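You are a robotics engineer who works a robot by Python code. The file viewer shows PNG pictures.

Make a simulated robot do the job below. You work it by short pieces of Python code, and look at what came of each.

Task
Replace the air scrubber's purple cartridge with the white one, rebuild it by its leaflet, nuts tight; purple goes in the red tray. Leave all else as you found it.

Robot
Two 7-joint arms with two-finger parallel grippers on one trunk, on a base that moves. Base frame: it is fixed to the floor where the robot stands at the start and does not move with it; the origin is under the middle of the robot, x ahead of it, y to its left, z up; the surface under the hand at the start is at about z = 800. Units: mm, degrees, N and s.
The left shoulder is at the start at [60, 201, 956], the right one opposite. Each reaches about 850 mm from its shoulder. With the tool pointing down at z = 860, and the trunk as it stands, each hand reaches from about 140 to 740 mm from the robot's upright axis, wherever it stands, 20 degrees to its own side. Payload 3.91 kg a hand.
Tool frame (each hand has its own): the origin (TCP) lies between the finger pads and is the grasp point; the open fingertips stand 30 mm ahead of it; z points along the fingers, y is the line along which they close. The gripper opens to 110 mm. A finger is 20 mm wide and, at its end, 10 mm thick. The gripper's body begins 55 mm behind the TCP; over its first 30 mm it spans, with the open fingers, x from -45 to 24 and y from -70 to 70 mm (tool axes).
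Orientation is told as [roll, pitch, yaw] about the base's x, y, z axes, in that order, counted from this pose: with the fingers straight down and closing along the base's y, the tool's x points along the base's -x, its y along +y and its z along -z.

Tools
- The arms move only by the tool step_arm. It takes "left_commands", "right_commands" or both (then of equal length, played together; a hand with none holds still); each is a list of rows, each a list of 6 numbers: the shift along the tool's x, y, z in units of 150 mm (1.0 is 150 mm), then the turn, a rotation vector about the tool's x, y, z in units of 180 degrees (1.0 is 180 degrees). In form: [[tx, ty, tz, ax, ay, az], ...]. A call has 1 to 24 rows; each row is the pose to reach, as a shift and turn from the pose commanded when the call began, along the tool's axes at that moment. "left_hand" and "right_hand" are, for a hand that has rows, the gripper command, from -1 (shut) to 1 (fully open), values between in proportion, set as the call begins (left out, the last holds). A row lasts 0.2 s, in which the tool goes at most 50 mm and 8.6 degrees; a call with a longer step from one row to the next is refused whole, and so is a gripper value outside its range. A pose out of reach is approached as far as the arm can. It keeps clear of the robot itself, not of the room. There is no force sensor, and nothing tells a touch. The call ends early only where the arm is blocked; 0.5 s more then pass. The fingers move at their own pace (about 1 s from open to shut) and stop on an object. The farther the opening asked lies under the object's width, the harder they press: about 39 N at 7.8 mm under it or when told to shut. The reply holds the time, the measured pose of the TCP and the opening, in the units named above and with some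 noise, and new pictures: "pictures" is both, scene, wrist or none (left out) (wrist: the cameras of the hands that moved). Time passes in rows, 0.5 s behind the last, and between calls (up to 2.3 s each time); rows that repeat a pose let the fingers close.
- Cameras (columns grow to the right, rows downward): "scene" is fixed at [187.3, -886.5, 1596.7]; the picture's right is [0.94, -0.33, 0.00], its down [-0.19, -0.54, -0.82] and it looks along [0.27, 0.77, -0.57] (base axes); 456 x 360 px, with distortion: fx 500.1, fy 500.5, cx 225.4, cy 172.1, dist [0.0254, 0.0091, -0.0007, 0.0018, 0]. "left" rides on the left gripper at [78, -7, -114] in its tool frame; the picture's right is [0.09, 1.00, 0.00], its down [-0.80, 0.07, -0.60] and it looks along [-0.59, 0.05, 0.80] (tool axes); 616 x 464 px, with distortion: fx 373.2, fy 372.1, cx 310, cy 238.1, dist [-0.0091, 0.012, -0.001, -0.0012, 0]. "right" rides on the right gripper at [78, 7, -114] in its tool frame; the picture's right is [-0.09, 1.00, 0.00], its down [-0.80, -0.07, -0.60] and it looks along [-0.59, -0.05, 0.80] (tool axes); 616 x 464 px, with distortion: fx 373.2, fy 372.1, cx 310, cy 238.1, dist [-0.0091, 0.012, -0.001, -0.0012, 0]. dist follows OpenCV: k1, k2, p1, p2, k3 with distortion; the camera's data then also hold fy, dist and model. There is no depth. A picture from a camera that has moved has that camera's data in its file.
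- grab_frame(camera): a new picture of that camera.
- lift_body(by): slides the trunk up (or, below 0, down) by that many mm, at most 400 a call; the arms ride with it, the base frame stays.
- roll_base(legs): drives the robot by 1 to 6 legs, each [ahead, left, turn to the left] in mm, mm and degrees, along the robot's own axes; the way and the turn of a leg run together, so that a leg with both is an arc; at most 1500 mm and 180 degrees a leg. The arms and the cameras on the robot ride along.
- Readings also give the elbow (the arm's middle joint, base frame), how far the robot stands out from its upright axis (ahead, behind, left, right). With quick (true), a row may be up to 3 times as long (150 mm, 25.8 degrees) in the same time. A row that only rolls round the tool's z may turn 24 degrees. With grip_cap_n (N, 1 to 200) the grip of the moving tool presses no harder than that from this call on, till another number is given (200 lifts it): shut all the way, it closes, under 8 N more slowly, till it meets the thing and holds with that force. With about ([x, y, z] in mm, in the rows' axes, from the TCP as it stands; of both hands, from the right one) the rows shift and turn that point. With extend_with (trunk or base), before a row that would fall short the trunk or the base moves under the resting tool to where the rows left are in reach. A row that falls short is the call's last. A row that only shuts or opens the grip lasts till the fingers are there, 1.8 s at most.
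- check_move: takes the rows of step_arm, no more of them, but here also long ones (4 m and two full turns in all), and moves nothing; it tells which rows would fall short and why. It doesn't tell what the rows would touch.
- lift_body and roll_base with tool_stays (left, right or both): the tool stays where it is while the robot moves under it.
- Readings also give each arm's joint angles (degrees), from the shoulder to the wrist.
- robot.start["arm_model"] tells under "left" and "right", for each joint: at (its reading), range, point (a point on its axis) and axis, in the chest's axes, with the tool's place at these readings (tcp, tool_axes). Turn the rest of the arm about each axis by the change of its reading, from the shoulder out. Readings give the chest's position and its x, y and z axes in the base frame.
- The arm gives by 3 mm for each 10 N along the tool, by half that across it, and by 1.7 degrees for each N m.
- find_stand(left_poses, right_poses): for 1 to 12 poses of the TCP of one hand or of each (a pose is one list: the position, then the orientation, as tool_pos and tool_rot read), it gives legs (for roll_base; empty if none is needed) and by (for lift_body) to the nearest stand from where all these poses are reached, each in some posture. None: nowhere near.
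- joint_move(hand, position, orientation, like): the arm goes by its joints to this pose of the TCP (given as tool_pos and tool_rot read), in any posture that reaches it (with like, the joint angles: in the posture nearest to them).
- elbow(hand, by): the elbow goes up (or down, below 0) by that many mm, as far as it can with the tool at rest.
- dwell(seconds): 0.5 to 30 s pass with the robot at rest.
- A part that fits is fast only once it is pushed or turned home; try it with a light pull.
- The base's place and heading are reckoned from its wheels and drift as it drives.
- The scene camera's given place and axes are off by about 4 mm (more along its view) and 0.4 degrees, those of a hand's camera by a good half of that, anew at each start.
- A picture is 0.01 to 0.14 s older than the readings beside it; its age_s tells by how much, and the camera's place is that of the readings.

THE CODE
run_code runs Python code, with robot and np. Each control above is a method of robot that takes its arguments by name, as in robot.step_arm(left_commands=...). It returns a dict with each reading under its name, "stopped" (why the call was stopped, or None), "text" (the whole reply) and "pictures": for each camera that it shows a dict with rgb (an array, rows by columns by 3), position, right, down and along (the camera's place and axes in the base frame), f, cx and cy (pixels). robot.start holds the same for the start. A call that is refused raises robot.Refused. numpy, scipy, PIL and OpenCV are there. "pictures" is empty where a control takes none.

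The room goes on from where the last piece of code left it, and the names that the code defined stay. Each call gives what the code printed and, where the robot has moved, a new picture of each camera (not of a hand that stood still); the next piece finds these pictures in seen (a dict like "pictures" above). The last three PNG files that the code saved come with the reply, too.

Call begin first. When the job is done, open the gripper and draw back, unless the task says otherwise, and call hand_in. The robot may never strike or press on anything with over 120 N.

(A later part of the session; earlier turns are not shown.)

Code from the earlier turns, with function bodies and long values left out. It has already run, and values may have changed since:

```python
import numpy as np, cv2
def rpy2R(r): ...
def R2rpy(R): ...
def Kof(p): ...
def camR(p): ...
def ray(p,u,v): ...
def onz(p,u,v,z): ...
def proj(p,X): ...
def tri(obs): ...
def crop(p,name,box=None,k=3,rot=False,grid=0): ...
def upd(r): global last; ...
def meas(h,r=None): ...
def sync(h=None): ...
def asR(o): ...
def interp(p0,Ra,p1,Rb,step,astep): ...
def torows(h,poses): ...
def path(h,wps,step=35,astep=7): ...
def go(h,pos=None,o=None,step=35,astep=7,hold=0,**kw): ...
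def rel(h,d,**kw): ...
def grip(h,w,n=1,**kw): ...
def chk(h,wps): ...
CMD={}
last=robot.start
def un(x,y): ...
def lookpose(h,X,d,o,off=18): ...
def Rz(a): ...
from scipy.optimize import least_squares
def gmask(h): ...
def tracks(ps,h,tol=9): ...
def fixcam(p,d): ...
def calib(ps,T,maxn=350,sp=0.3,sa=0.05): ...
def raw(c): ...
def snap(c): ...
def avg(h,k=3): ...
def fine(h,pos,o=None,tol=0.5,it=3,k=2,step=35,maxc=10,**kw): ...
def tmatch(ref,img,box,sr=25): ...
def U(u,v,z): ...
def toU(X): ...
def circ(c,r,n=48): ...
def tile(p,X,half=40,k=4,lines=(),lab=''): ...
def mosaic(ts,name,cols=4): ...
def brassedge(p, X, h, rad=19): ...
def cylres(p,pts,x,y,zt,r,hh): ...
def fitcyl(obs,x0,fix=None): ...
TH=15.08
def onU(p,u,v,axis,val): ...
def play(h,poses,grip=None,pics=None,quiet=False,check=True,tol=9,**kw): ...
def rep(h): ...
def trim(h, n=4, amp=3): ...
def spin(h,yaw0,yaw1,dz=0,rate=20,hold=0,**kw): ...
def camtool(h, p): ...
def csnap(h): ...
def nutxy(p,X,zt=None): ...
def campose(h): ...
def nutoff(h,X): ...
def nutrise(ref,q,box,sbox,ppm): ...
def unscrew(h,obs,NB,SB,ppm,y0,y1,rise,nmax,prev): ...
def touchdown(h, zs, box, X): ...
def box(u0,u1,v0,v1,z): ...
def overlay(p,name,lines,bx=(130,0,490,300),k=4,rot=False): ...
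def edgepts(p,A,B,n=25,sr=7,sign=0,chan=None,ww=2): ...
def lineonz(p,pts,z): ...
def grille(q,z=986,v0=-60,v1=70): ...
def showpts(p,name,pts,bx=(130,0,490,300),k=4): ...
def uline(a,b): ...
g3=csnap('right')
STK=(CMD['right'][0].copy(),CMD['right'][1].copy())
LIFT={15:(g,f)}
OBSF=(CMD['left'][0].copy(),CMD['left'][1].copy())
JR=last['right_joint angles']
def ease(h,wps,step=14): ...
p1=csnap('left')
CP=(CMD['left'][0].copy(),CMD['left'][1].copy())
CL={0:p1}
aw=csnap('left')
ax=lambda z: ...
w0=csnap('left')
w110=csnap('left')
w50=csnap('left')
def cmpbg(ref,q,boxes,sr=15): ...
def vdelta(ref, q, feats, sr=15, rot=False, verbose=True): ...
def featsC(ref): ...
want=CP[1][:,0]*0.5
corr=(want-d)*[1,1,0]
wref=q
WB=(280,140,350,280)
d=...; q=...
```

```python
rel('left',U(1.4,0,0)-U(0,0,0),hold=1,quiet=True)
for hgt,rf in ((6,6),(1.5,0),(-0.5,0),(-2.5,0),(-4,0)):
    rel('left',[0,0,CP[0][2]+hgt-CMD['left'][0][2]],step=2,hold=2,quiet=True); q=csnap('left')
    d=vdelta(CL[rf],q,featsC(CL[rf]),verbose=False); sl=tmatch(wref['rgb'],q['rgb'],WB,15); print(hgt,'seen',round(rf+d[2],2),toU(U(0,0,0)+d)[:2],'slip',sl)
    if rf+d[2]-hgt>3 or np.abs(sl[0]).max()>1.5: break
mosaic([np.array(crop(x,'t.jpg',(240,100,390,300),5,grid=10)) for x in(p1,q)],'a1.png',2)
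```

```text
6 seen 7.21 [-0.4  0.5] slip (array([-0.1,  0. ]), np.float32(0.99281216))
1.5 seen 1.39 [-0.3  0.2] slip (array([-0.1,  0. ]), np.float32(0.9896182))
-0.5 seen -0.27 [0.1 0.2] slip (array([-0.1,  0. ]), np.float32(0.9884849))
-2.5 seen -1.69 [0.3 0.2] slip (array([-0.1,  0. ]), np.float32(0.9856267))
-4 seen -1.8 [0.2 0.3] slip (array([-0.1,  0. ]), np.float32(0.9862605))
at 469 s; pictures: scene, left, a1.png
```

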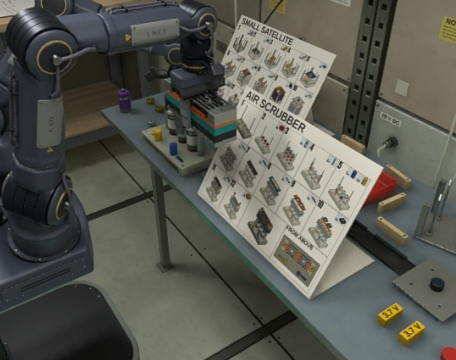

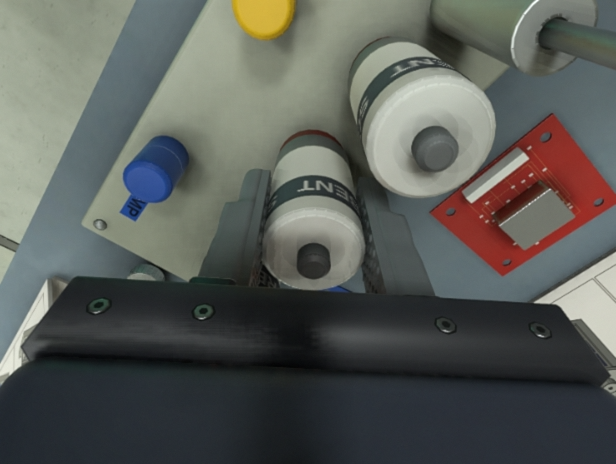

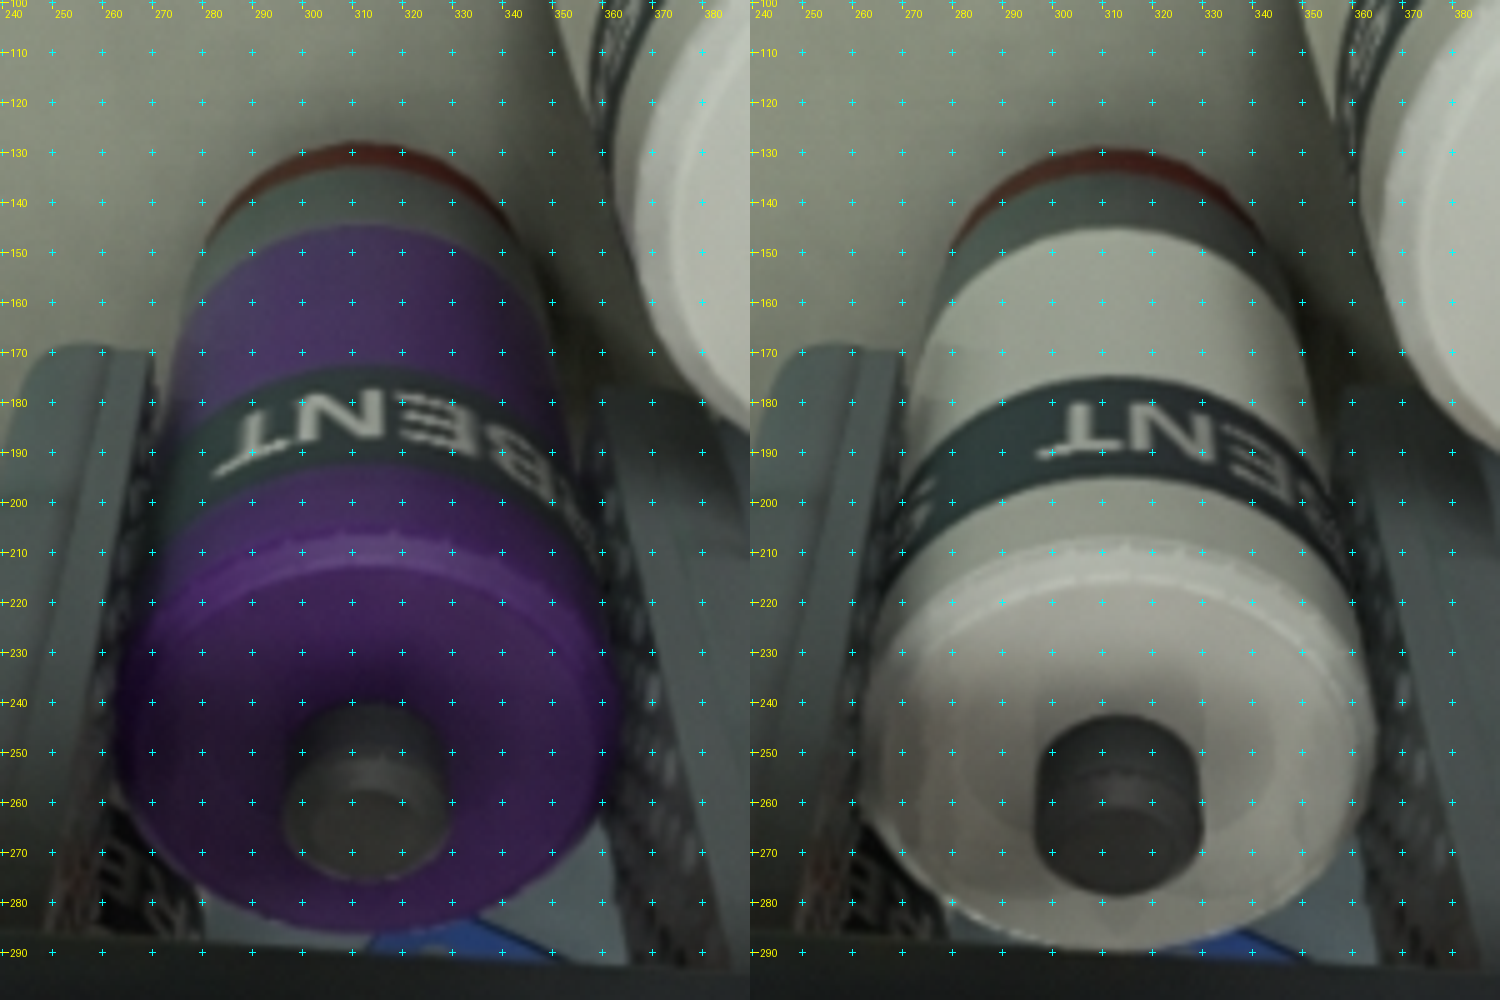

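```python
rel('left',[0,0,2],hold=1,quiet=True)
grip('left',54,n=2); q2=csnap('left'); print('shift on release',tmatch(q['rgb'],q2['rgb'],WB,15))
rel('left',[0,0,60],step=10,quiet=True); go('left',CP[0]+[0,0,175],quiet=True)
go('left',U(-150,100,1075),[0,-25,TH-30],quiet=True); grip('left',110,quiet=True)
go('left',OBSF[0],OBSF[1],hold=3); f2=snap('left')
fr=LIFT[115][1]
print(cmpbg(fr,f2,[(222,20,270,128),(335,12,388,128),(392,12,425,125),(192,28,222,122),(285,108,315,128)]))
mosaic([np.array(crop(x,'t.jpg',(180,0,440,150),5,rot=True)) for x in(fr,f2)],'a1.png',1)
```

```text
left t=470 U [  0.1  -0.9 895.2] rot [  0.3   0.3 -39.9] w 53.9 errU [ 1.4 -1.4  0.2] aerr [0.4 0.  0. ]
shift on release (array([ 0.2, -0.6]), np.float32(0.9861294))
left t=479 U [-188.4   67.  1000. ] rot [  0.2 -57.9  -3.3] w 109.6 errU [ 1.6 -1.   0. ] aerr [ 0.1  0.1 -0.2]
[([2.4, 0.8], 0.96), ([3.2, 0.9], 0.98), ([3.6, 0.9], 0.93), ([1.7, 0.7], 0.78), ([-11.5, -15.0], 0.62)]
at 479 s; pictures: scene, left, a1.png
```

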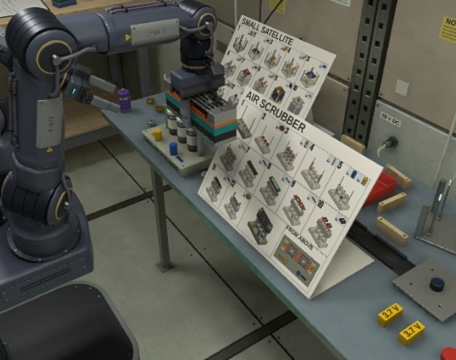

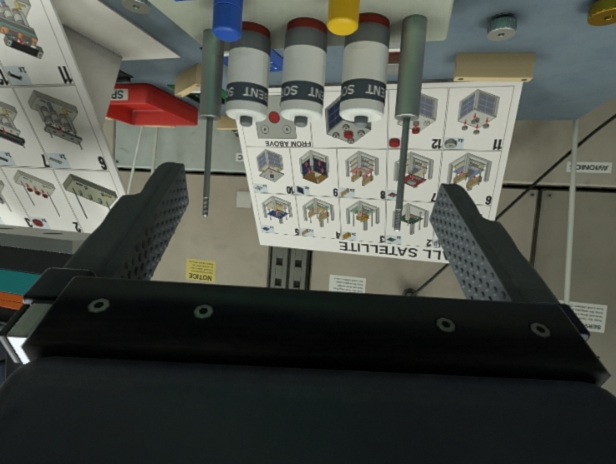

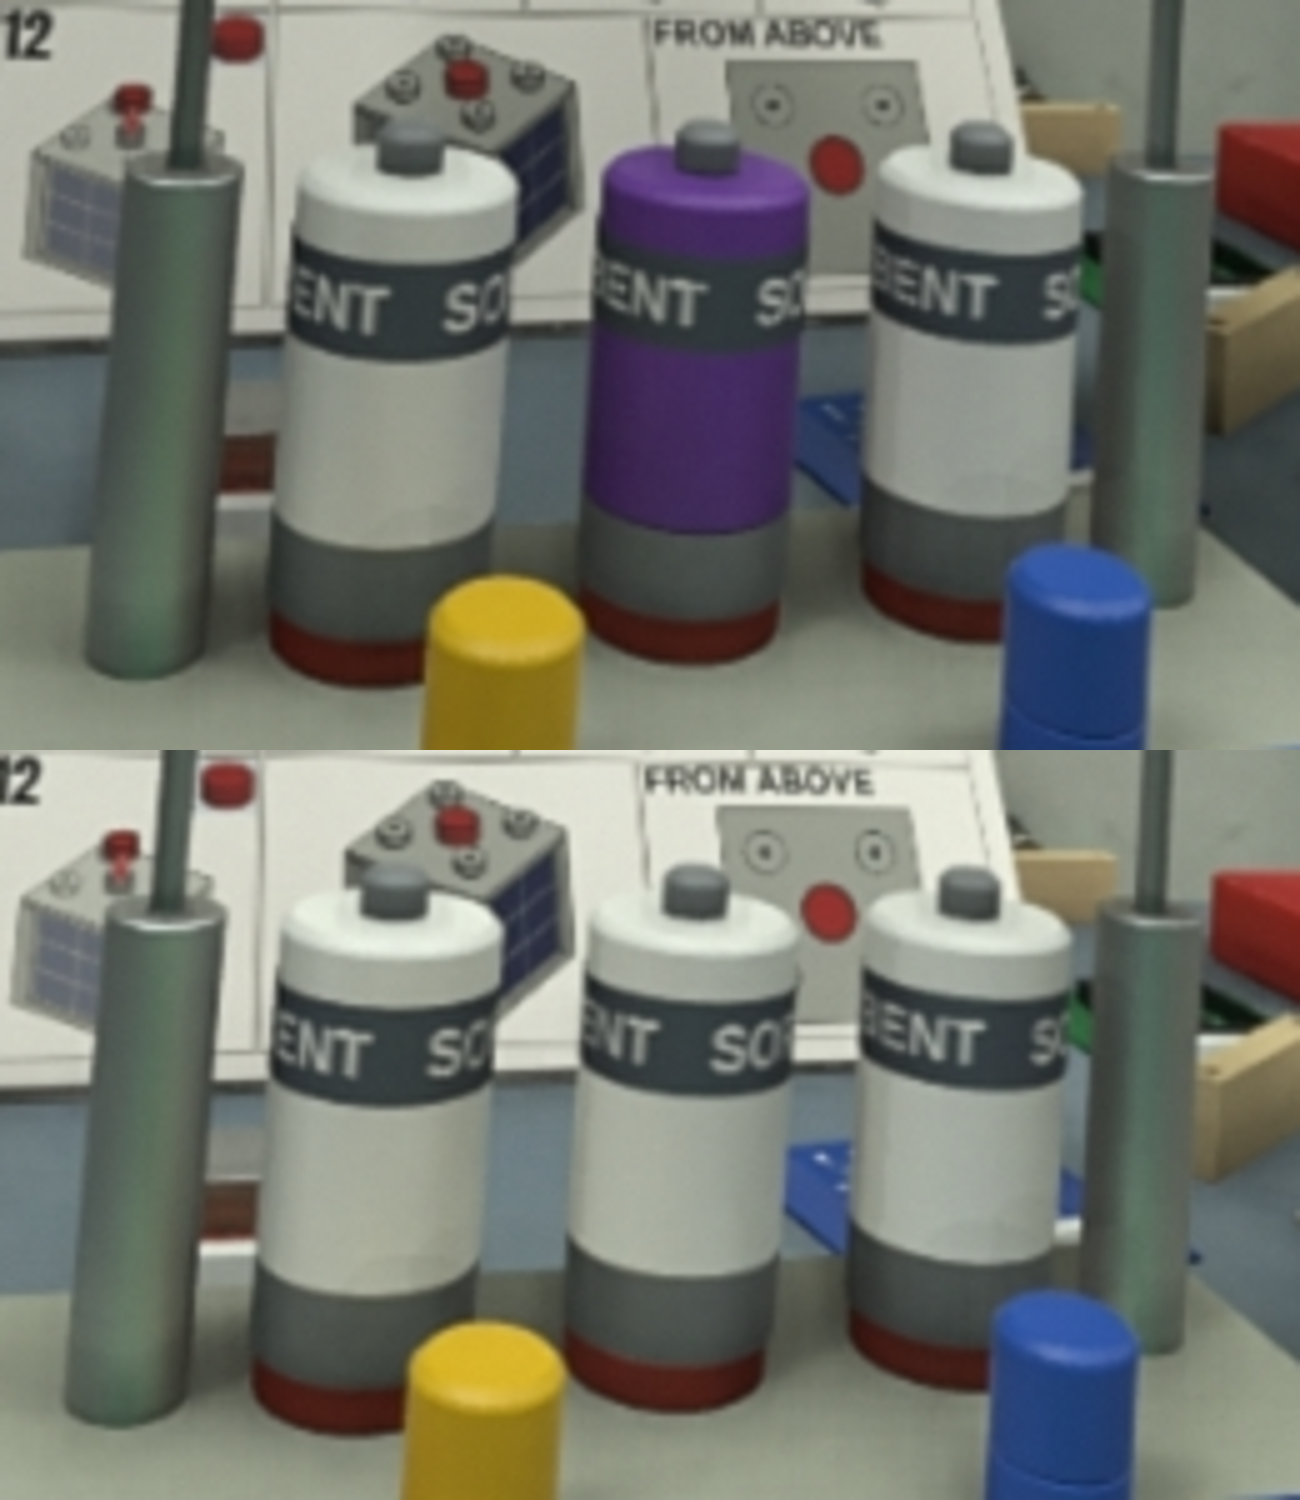

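```python
zt=CMD['right'][0][2]
play('right',ease('right',[U(-80,-130,zt),U(-45,-60,zt),STK[0]+[0,0,115]],step=20))
go('right',STK[0]+[0,0,100],STK[1],step=3,hold=2); print(last['right_joint angles'],JR)
g=csnap('right'); f=snap('left')
print('bars',tmatch(g3['rgb'],g['rgb'],(200,10,380,250),15))
gr=LIFT[98][0]
print(cmpbg(gr,g,[(2,70,62,150),(35,170,105,240),(45,245,135,292),(105,95,130,165),(445,40,500,110),(470,205,550,265),(540,60,600,115)]))
mosaic([np.array(crop(x,'t.jpg',(150,150,450,290),4,rot=True)) for x in(LIFT[98][1],f)],'a1.png',1)
crop(gr,'a2.png',(0,0,616,320),2.5,grid=40);
```

```text
right t=483 U [   0.6    2.1 1054.6] rot [ -0.1   0.1 105.1] w 55.8 errU [ 0.9  1.1 -0.9] aerr [-0.1 -0.1  0. ]
right t=484 U [   1.     1.1 1040. ] rot [ -0.2   0.1 105.1] w 55.8 errU [ 1.3  0.1 -0.5] aerr [-0.  -0.2  0. ]
[-45.5, 44.7, -28.7, 56.8, 1.3, 90.0, -67.4] [-45.4, 44.7, -28.5, 53.6, 1.2, 93.2, -67.3]
bars (array([-0.4,  0.2]), np.float32(0.9664252))
[([2.3, -0.8], 0.99), ([1.9, -1.2], 1.0), ([1.7, -1.5], 0.98), ([1.2, -1.5], 0.96), ([-0.0, -0.1], 1.0), ([-0.3, -0.4], 0.99), ([-0.9, -0.2], 1.0)]
at 484 s; pictures: scene, right, a1.png, a2.png
```

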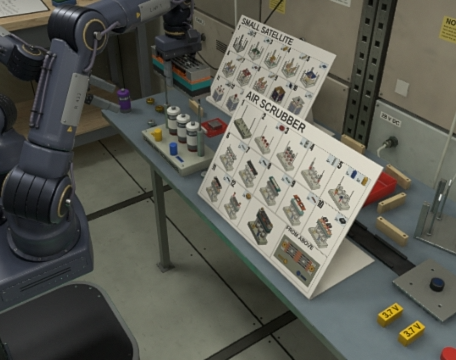

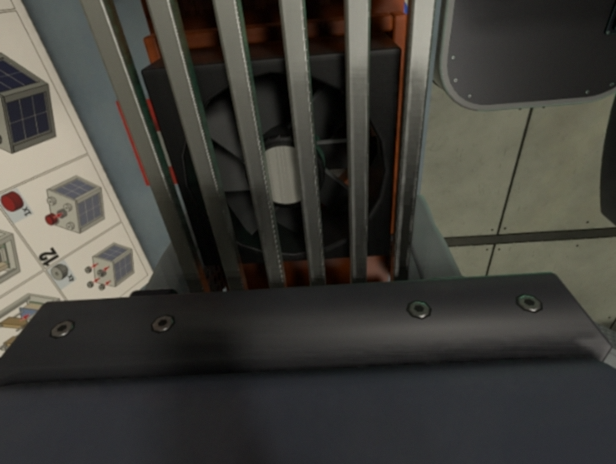

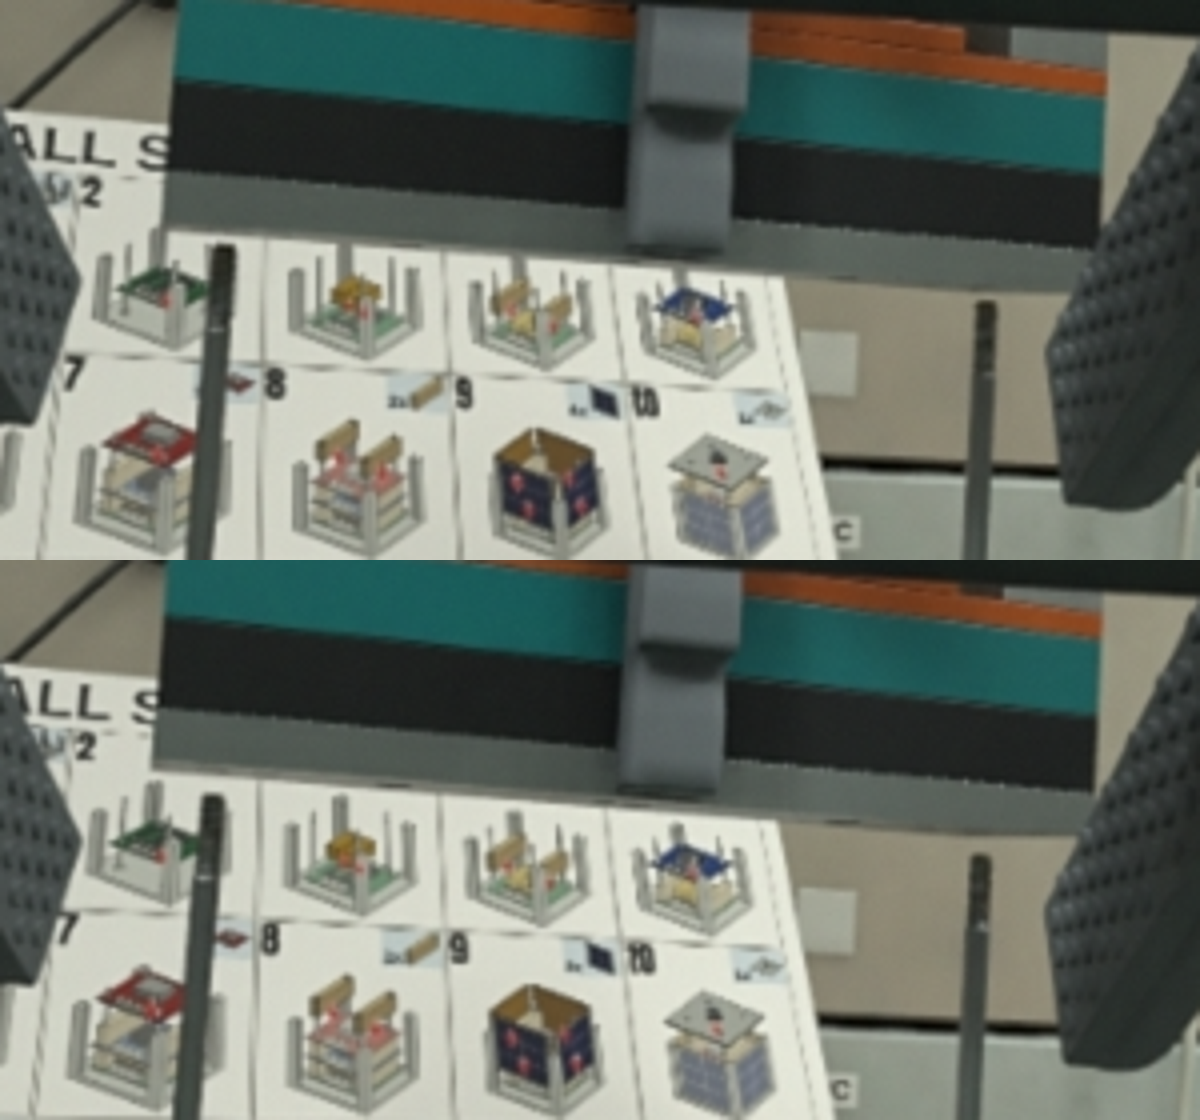

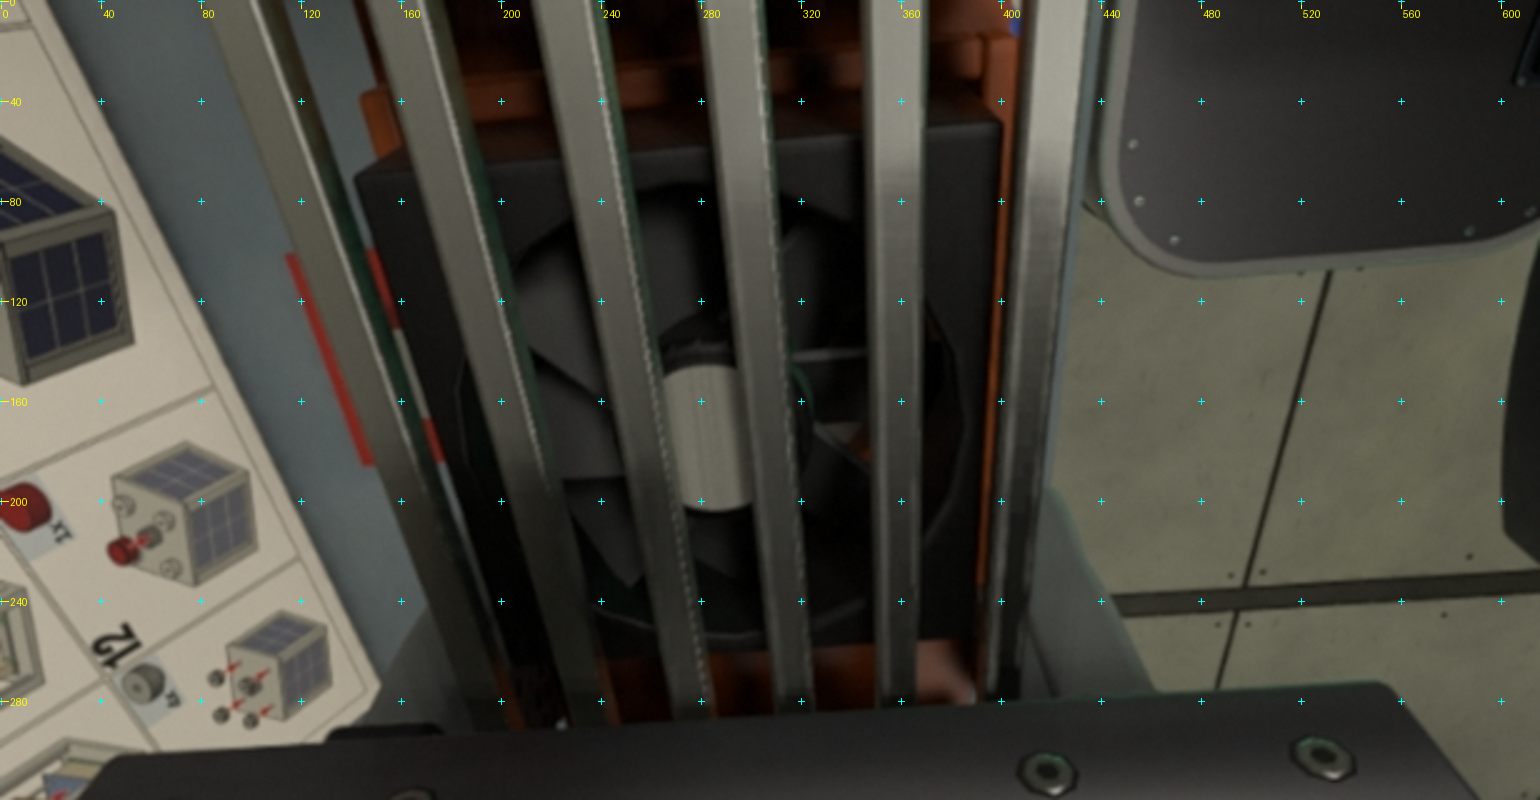

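```python
def onsat(p,u,v):
    o,d=ray(p,u,v); n_=U(-0.88,0,0.476)-U(0,0,0); return o+d*((U(212,0,803)-o)@n_)/(d@n_)
XF=[onsat(gr,32,112),onsat(gr,72,205),onsat(gr,110,262),onsat(gr,48,262),onz(gr,497,240,0),onz(gr,465,90,300)]
print([toU(x) for x in XF])
def featsS(ref):
    F=[]
    for X_ in XF+[onz(LIFT[15][0],90,150,803),onz(LIFT[15][0],118,215,803)]:
        c=proj(ref,X_)[0].astype(int); hw=22
        edge=75+c[1]*0.33
        if c[0]-hw>=0 and c[1]-hw>=0 and c[1]+hw<290 and (c[0]+hw*0.6<edge or c[0]>440): F.append(((c[0]-hw,c[1]-hw,c[0]+hw,c[1]+hw),X_))
    return F
def stackstep(hgt,rf,step=1.5):
    rel('right',[0,0,STK[0][2]+hgt-CMD['right'][0][2]],step=step,hold=2,quiet=True); g=csnap('right')
    d=vdelta(LIFT[rf][0],g,featsS(LIFT[rf][0]),sr=22,verbose=False); sl=tmatch(g3['rgb'],g['rgb'],(200,10,380,250),15)
    print('cmd',hgt,'seen %.1f'%(rf+d[2]),'read %.1f'%(meas('right')[0][2]-STK[0][2]),'lat',np.round(toU(U(0,0,0)+d)[:2],1),'slip',np.round(sl[0],1),'w',last['right_width'])
    return rf+d[2]-hgt,d,sl[0]
for k in (98,91): vdelta(LIFT[k][0],g,featsS(LIFT[k][0]),sr=22)
print([ (k,np.round(toU(U(0,0,0)+vdelta(LIFT[91][0],LIFT[k][0],featsS(LIFT[91][0]),sr=22,verbose=False)),1)) for k in (86,98)])
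e,d,sl=stackstep(96,91)
```

```text
[array([231.7,   4.9, 839.4]), array([235.4,  92.2, 846.2]), array([232.3, 169.9, 840.5]), array([256.4, 130.1, 885. ]), array([-659.9,  845.3,    0. ]), array([-330.2,  176.3,  300. ])]
  delta U [0.58, -0.21, 2.38] res 0.16
  delta U [1.01, 0.22, 9.92] res 0.36
[(86, array([ 0.5,  0.4, -3.7])), (98, array([0.8, 0.7, 7.2]))]
cmd 96 seen 96.6 read 94.5 lat [0.9 1. ] slip [-0.3  0.2] w 55.8
at 486 s; pictures: scene, right
```

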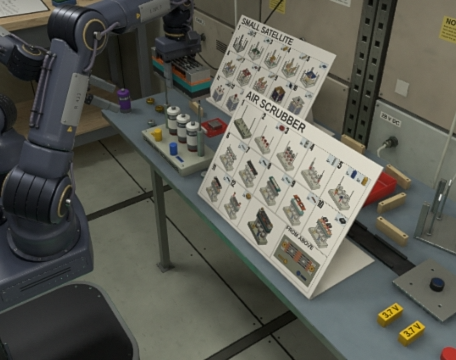

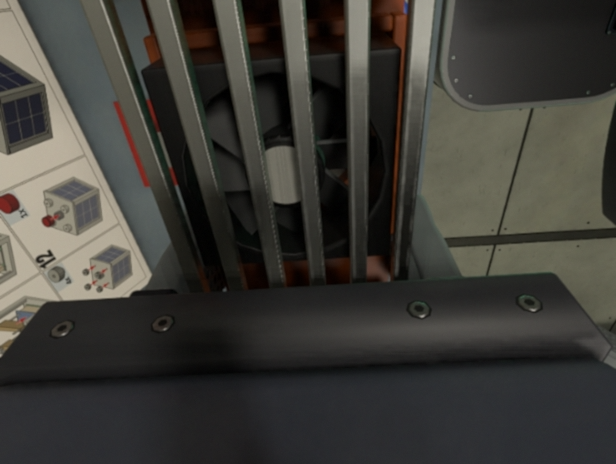

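```python
rel('right',U(-0.5,-0.7,0)-U(0,0,0),hold=1,quiet=True)
for hgt,rf in((94,91),(92,91),(90,91),(87,86),(84,86),(82,86),(80,86),(77,86)):
    e,d,sl=stackstep(hgt,rf)
    if e>2.2 or np.abs(sl).max()>1.5: break
f=snap('left'); crop(f,'a1.png',(150,100,450,290),4,rot=True);
```

```text
cmd 94 seen 94.9 read 92.9 lat [-0.1 -1.1] slip [-0.4  0.2] w 55.8
cmd 92 seen 92.9 read 90.6 lat [-0.1 -0.9] slip [-0.4  0.2] w 55.8
cmd 90 seen 91.2 read 90.6 lat [ 1.1 -0.7] slip [-0.3  0.2] w 55.8
cmd 87 seen 87.4 read 86.6 lat [-0.7 -1.4] slip [-0.4  0.2] w 55.8
cmd 84 seen 84.1 read 83.8 lat [-0.4 -1.2] slip [-0.4  0.2] w 55.8
cmd 82 seen 82.8 read 81.7 lat [-0.5 -1.9] slip [-0.4  0.2] w 55.8
cmd 80 seen 81.9 read 78.5 lat [-0.  -0.9] slip [-0.4  0.2] w 55.8
weak (np.int64(1), np.int64(94), np.int64(45), np.int64(138)) 0.7472951
cmd 77 seen 76.4 read 75.9 lat [ 0.1 -0.9] slip [-0.3  0.2] w 55.8
at 493 s; pictures: scene, right, a1.png
```

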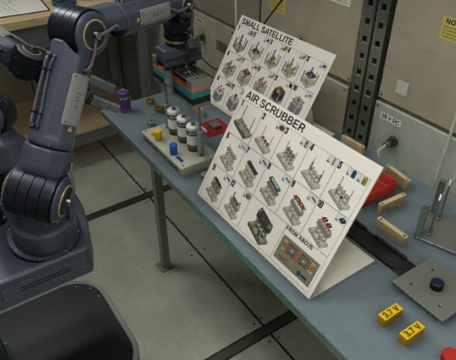

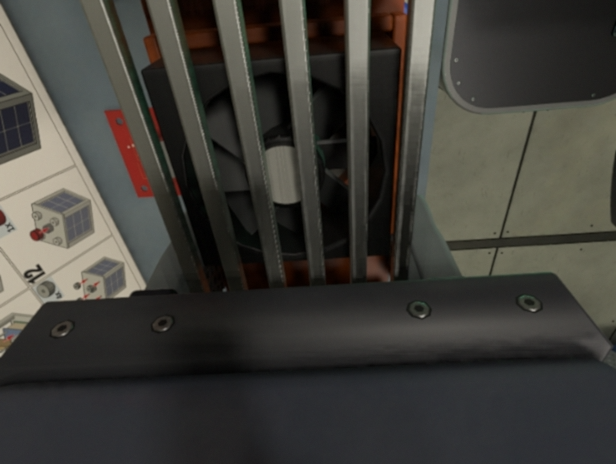

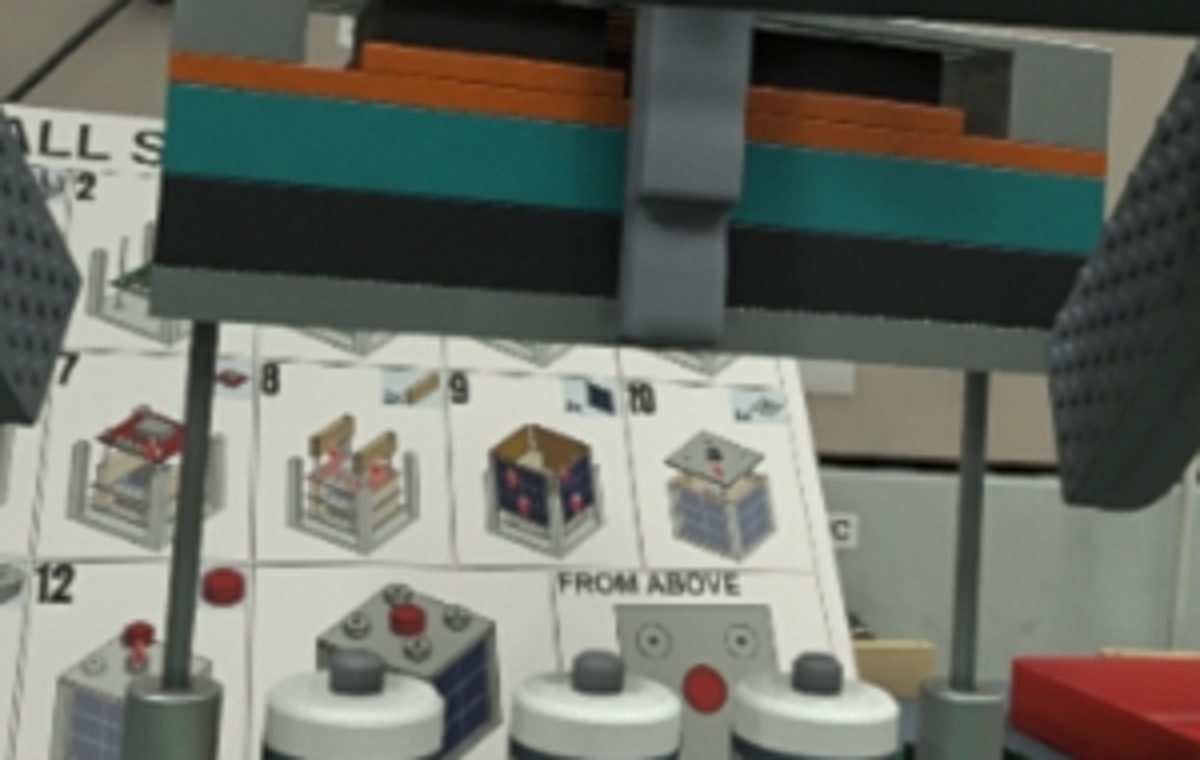

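```python
rel('right',U(0,0.4,0)-U(0,0,0),quiet=True)
ok=True
for hgt,rf in((69,65),(65,65),(62,65),(58,65),(51,40),(47,40),(44,40),(41,40),(38,40),(34,40)):
    try: e,d,sl=stackstep(hgt,rf,step=2)
    except Exception as ex: print(ex); ok=False; break
    if meas('right')[0][2]-CMD['right'][0][2]>2.6 or (e>2.5 and abs(hgt-rf)<8) or np.abs(sl).max()>1.5: ok=False; break
f=snap('left'); crop(f,'a1.png',(150,60,450,290),4,rot=True); print(ok)
```

```text
cmd 69 seen 73.8 read 75.8 lat [3.2 1.8] slip [-0.4  0.2] w 55.8
False
at 495 s; pictures: scene, a1.png
```

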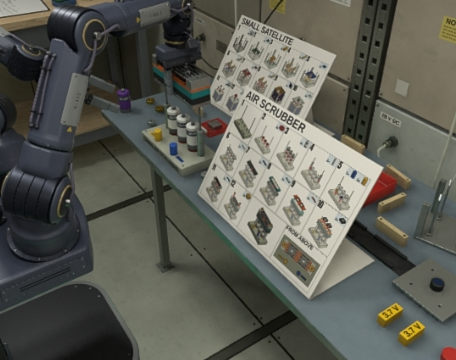

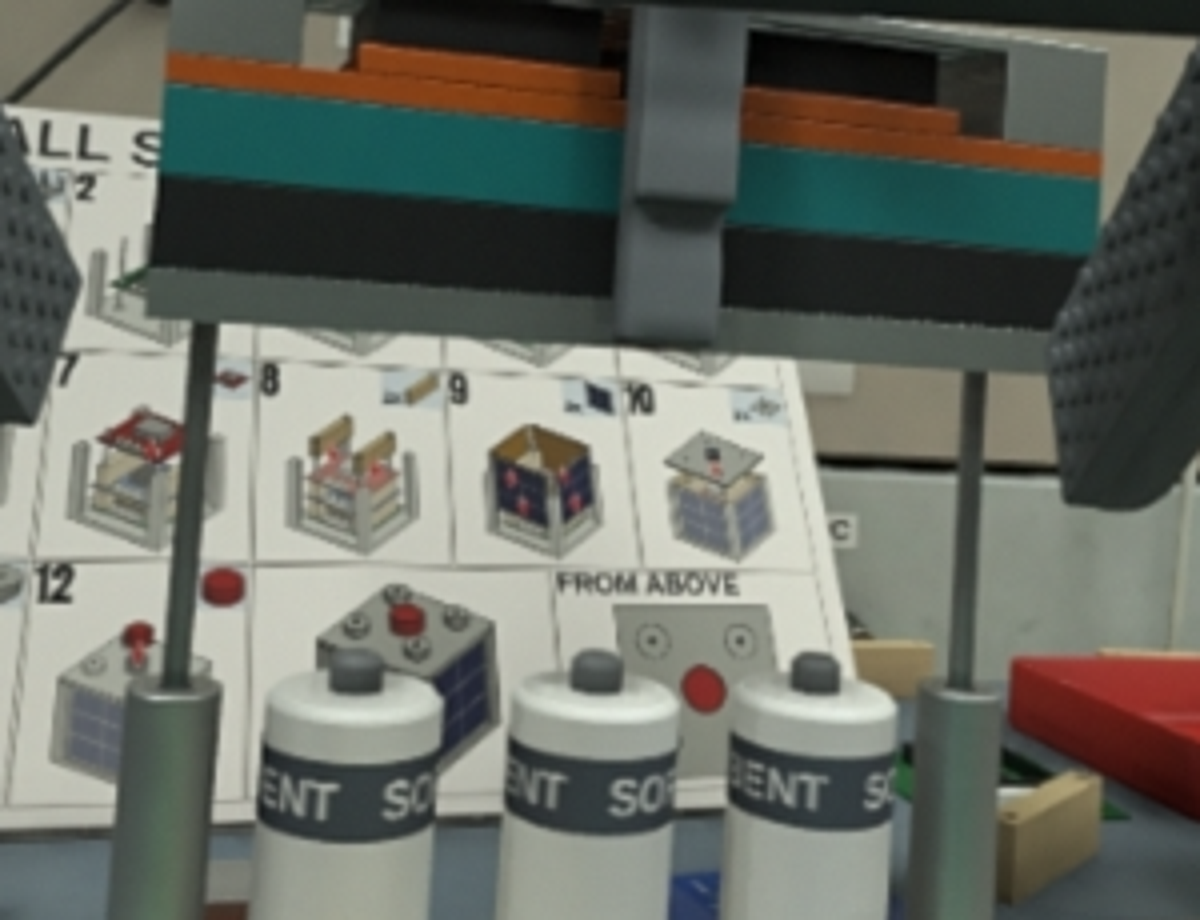

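```python
e,d,sl=stackstep(80,86,step=2)
f=snap('left'); print(cmpbg(f2,f,[(222,20,270,128),(335,12,388,128),(392,12,425,125),(192,28,222,122),(440,52,535,85)]))
go('left',U(-125,60,975),[0,-75,TH-10],step=20,hold=3); fa=snap('left'); print(toU(fa['position']),last['left_joint angles'])
mosaic([tile(fa,U(0,v,989),half=45,k=8) [::-1,::-1] for v in(91,-91)],'a1.png',2)
```

```text
weak (np.int64(1), np.int64(94), np.int64(45), np.int64(138)) 0.7785998
cmd 80 seen 81.3 read 79.2 lat [-2.8 -2.4] slip [-0.4  0.2] w 55.8
[([-0.5, -0.0], 0.96), ([-0.5, 0.0], 0.97), ([-0.5, 0.2], 0.96), ([-0.4, -0.0], 0.8), ([-0.2, 0.3], 0.99)]
left t=499 U [-124.8   57.3  974.5] rot [  0.8 -75.1   4.5] w 109.6 errU [ 0.2 -2.7 -0.5] aerr [ 0.2 -0.1  0.2]
[-256.7   71.7  926. ] [-23.6, 18.2, 22.8, 146.4, -133.1, 65.6, 141.1]
at 499 s; pictures: scene, right, left, a1.png
```

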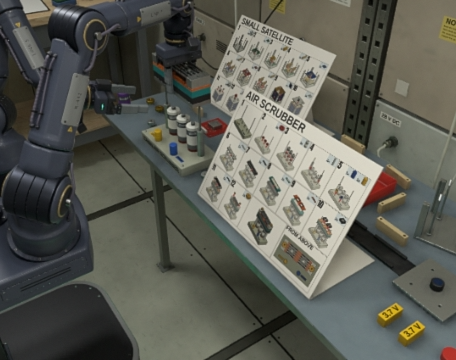

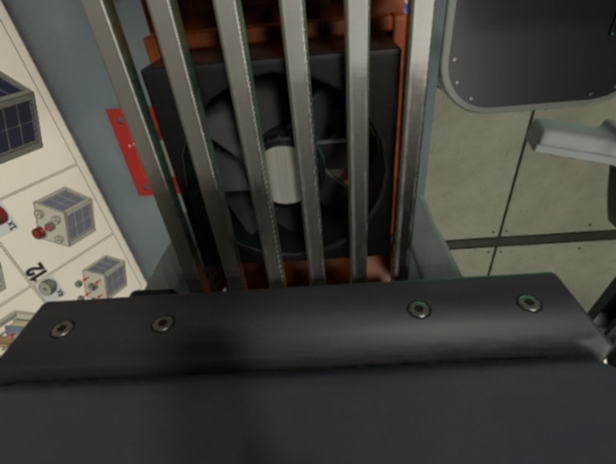

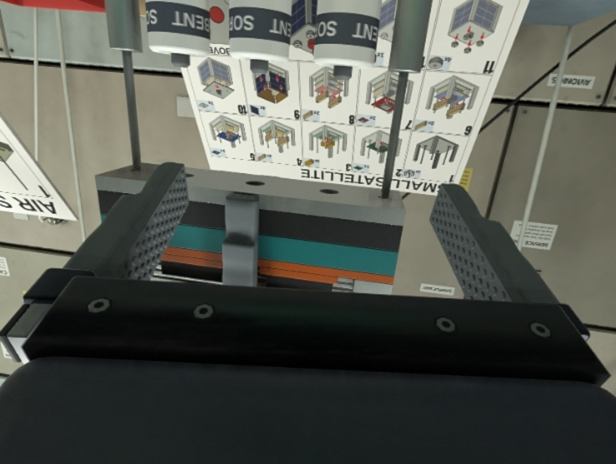

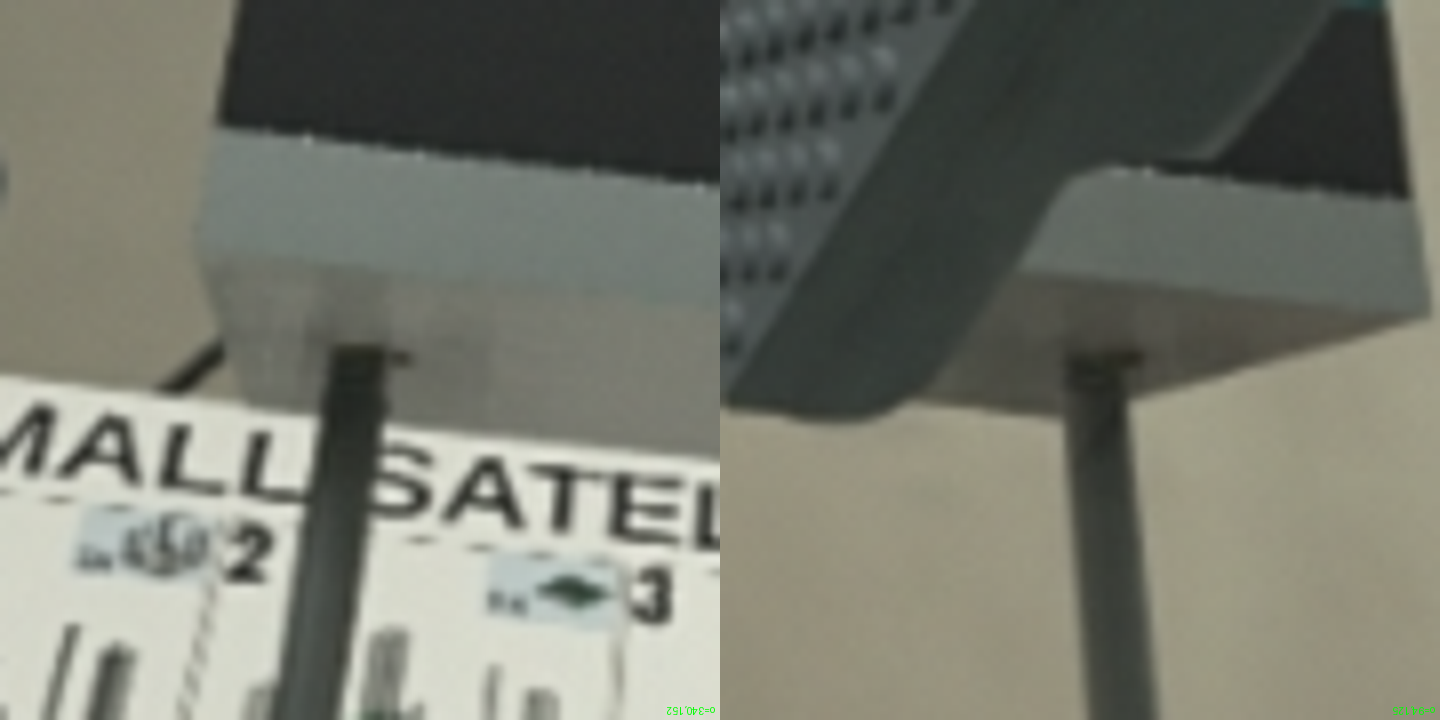

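```python
ims=[]
for dv in (1.0,0.7):
    rel('right',U(0,dv,0)-U(0,0,0),hold=2); g=csnap('right'); print(np.round(toU(U(0,0,0)+vdelta(LIFT[86][0],g,featsS(LIFT[86][0])[1:],sr=22,verbose=False)),1))
    fa=snap('left'); ims+=[tile(fa,U(0,v,989),half=22,k=14)[::-1,::-1] for v in(91,-91)]
mosaic(ims,'a1.png',2)
```

```text
right t=499 U [   0.    -0.3 1020.6] rot [  0.1   0.1 105. ] w 55.8 errU [ 0.8 -2.   0.1] aerr [-0.1  0.1 -0.1]
[-1.8 -2.1 -5. ]
right t=500 U [   1.9    2.2 1021.6] rot [  0.1   0.1 105. ] w 55.8 errU [ 2.7 -0.2  1.1] aerr [-0.1  0.1 -0.1]
[-1.2 -0.8 -4.9]
at 500 s; pictures: scene, a1.png
```

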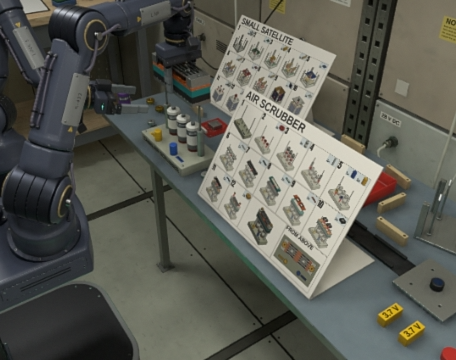

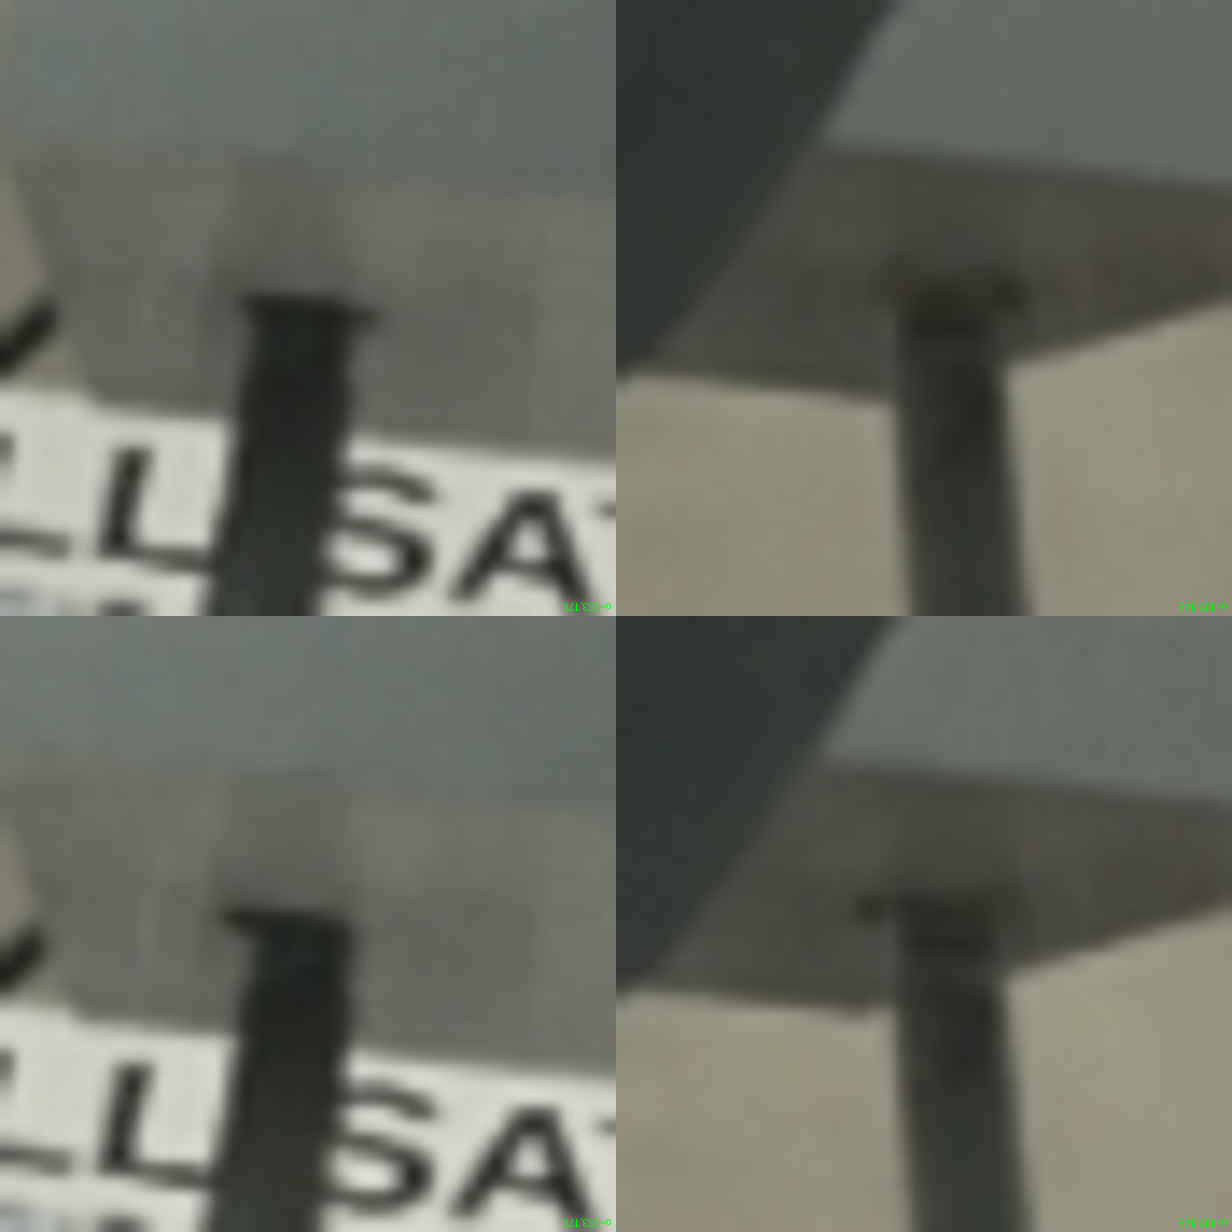

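```python
OBS2=(CMD['left'][0].copy(),CMD['left'][1].copy())
chk('left',[(U(-125,170,1000),[0,-72,TH-45]),(U(-45,195,985),[0,-72,TH-70])])
go('left',U(-125,170,1000),[0,-72,TH-45],step=25,quiet=True)
go('left',U(-45,195,985),[0,-72,TH-70],step=25,hold=3); fe=snap('left'); print(toU(fe['position']),last['left_joint angles'])
mosaic([tile(fe,U(0,v,989),half=22,k=14)[::-1,::-1] for v in(91,-91)],'a1.png',2)
```

```text
every row is in reach
left t=505 U [-43.2 192.  985.2] rot [ -0.4 -71.8 -54.6] w 109.6 errU [ 1.8 -3.   0.2] aerr [ 0.1  0.2 -0.1]
[-98.2 316.7 943.5] [70.8, 80.7, 110.4, 105.4, -49.9, 59.6, -39.1]
at 505 s; pictures: scene, left, a1.png
```

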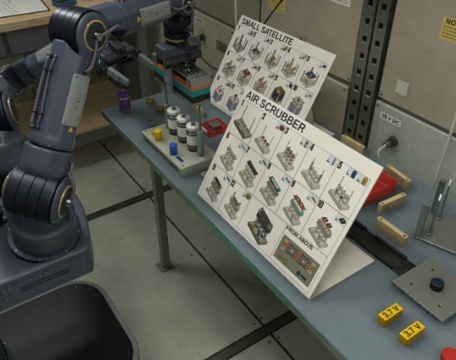

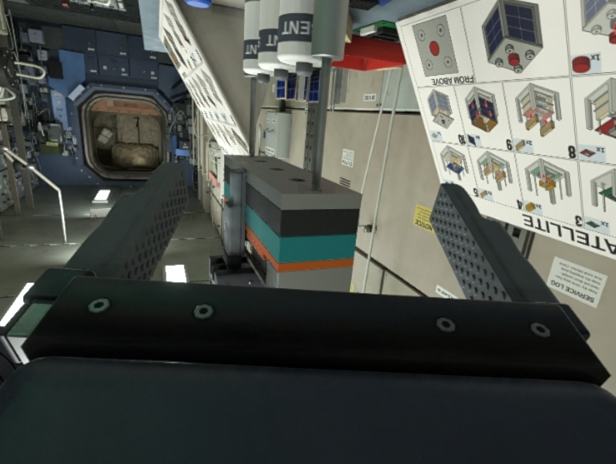

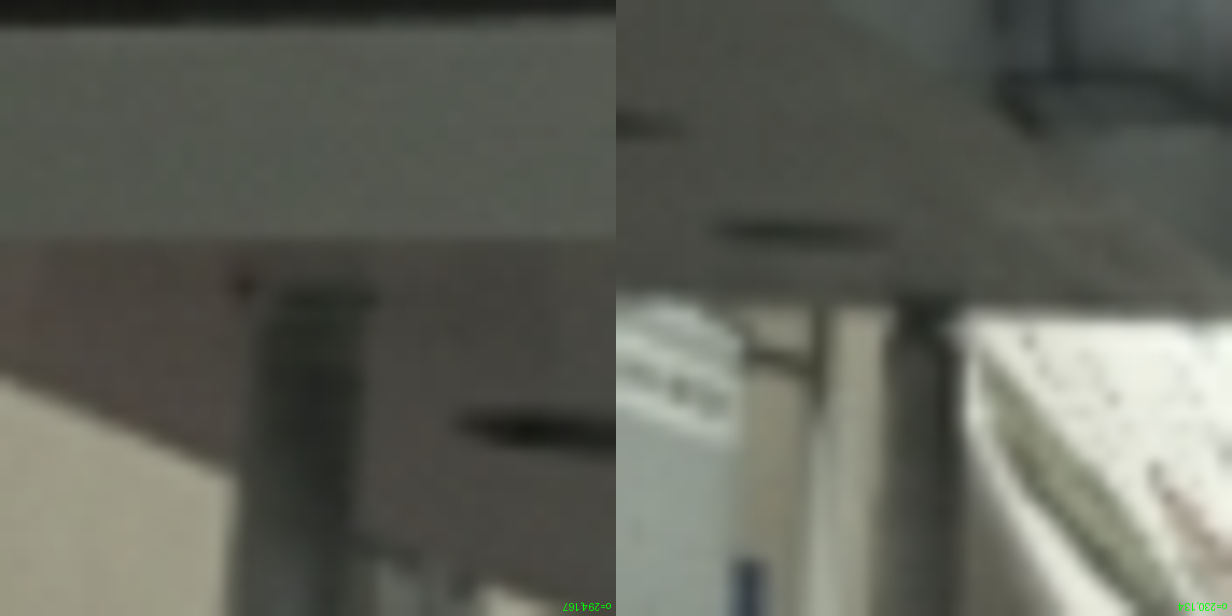

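```python
gA=csnap('right'); zA=CMD['right'][0][2]
FA=[(b,X_) for b,X_ in featsS(gA) if b[0]<440 and b[0]>5]+[((108,108,126,128),803),((455,40,500,112),300),((470,215,545,268),0)]
print([b for b,_ in FA])
EB=(275,186,366,275)
def zleft(f):
    sh,c=tmatch(fe['rgb'],f['rgb'],EB,60); X0=U(0,104,1010); uv=proj(fe,X0)[0]
    a=onU(fe,*uv,1,104); b=onU(fe,*(uv+sh),1,104); return np.round(b-a,2),round(float(c),2)
def look():
    g=csnap('right'); d=toU(U(0,0,0)+vdelta(gA,g,FA,sr=15,verbose=False)); print('cmd dz %.1f'%(CMD['right'][0][2]-zA),'right cam',np.round(d,2).tolist(),'left cam',zleft(snap('left'))); return d
rel('right',[0,0,-1.5],hold=2,quiet=True); d=look()
tgt=np.array([-0.4,-0.7])
for i in range(4):
    e=tgt-d[:2]
    if np.linalg.norm(e)<0.45: break
    e*=0.7; rel('right',U(e[0],e[1],0)-U(0,0,0),hold=2,quiet=True); d=look()
```

```text
[(np.int64(38), np.int64(191), np.int64(82), np.int64(235)), (108, 108, 126, 128), (455, 40, 500, 112), (470, 215, 545, 268)]
cmd dz -1.5 right cam [-0.27, -0.1, -2.22] left cam (array([-0.3,  0. , -2. ]), 0.95)
cmd dz -1.5 right cam [-0.38, 0.05, -1.32] left cam (array([-0.6,  0. , -1.3]), 0.97)
cmd dz -1.5 right cam [-0.14, -1.46, -1.3] left cam (array([-1.6, -0. , -1.4]), 0.99)
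cmd dz -1.5 right cam [-0.48, -1.06, -2.09] left cam (array([-2.1,  0. , -2. ]), 0.98)
at 508 s; pictures: scene
```

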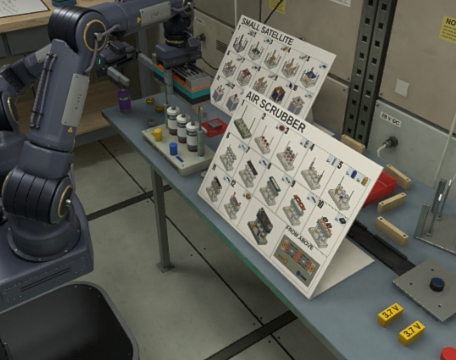

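```python
SBX=(275,4,350,100)
def zleft(f):
    sh,c=tmatch(fe['rgb'],f['rgb'],EB,60); s0,c0_=tmatch(fe['rgb'],f['rgb'],SBX,8); X0=U(0,104,1010); uv=proj(fe,X0)[0]
    a=onU(fe,*uv,1,104); b=onU(fe,*(uv+sh-s0),1,104); return np.round(b-a,2).tolist(),round(float(c),2),np.round(s0,2).tolist()
d=look(); f=snap('left')
mosaic([np.array(crop(x,'t.jpg',(295,160,340,205),14,rot=True)) for x in(fe,f)],'a1.png',2)
```

```text
cmd dz -1.5 right cam [-0.46, -1.04, -2.12] left cam ([-1.75, 0.0, -1.89], 0.98, [-0.47, -0.1])
at 508 s; pictures: a1.png
```

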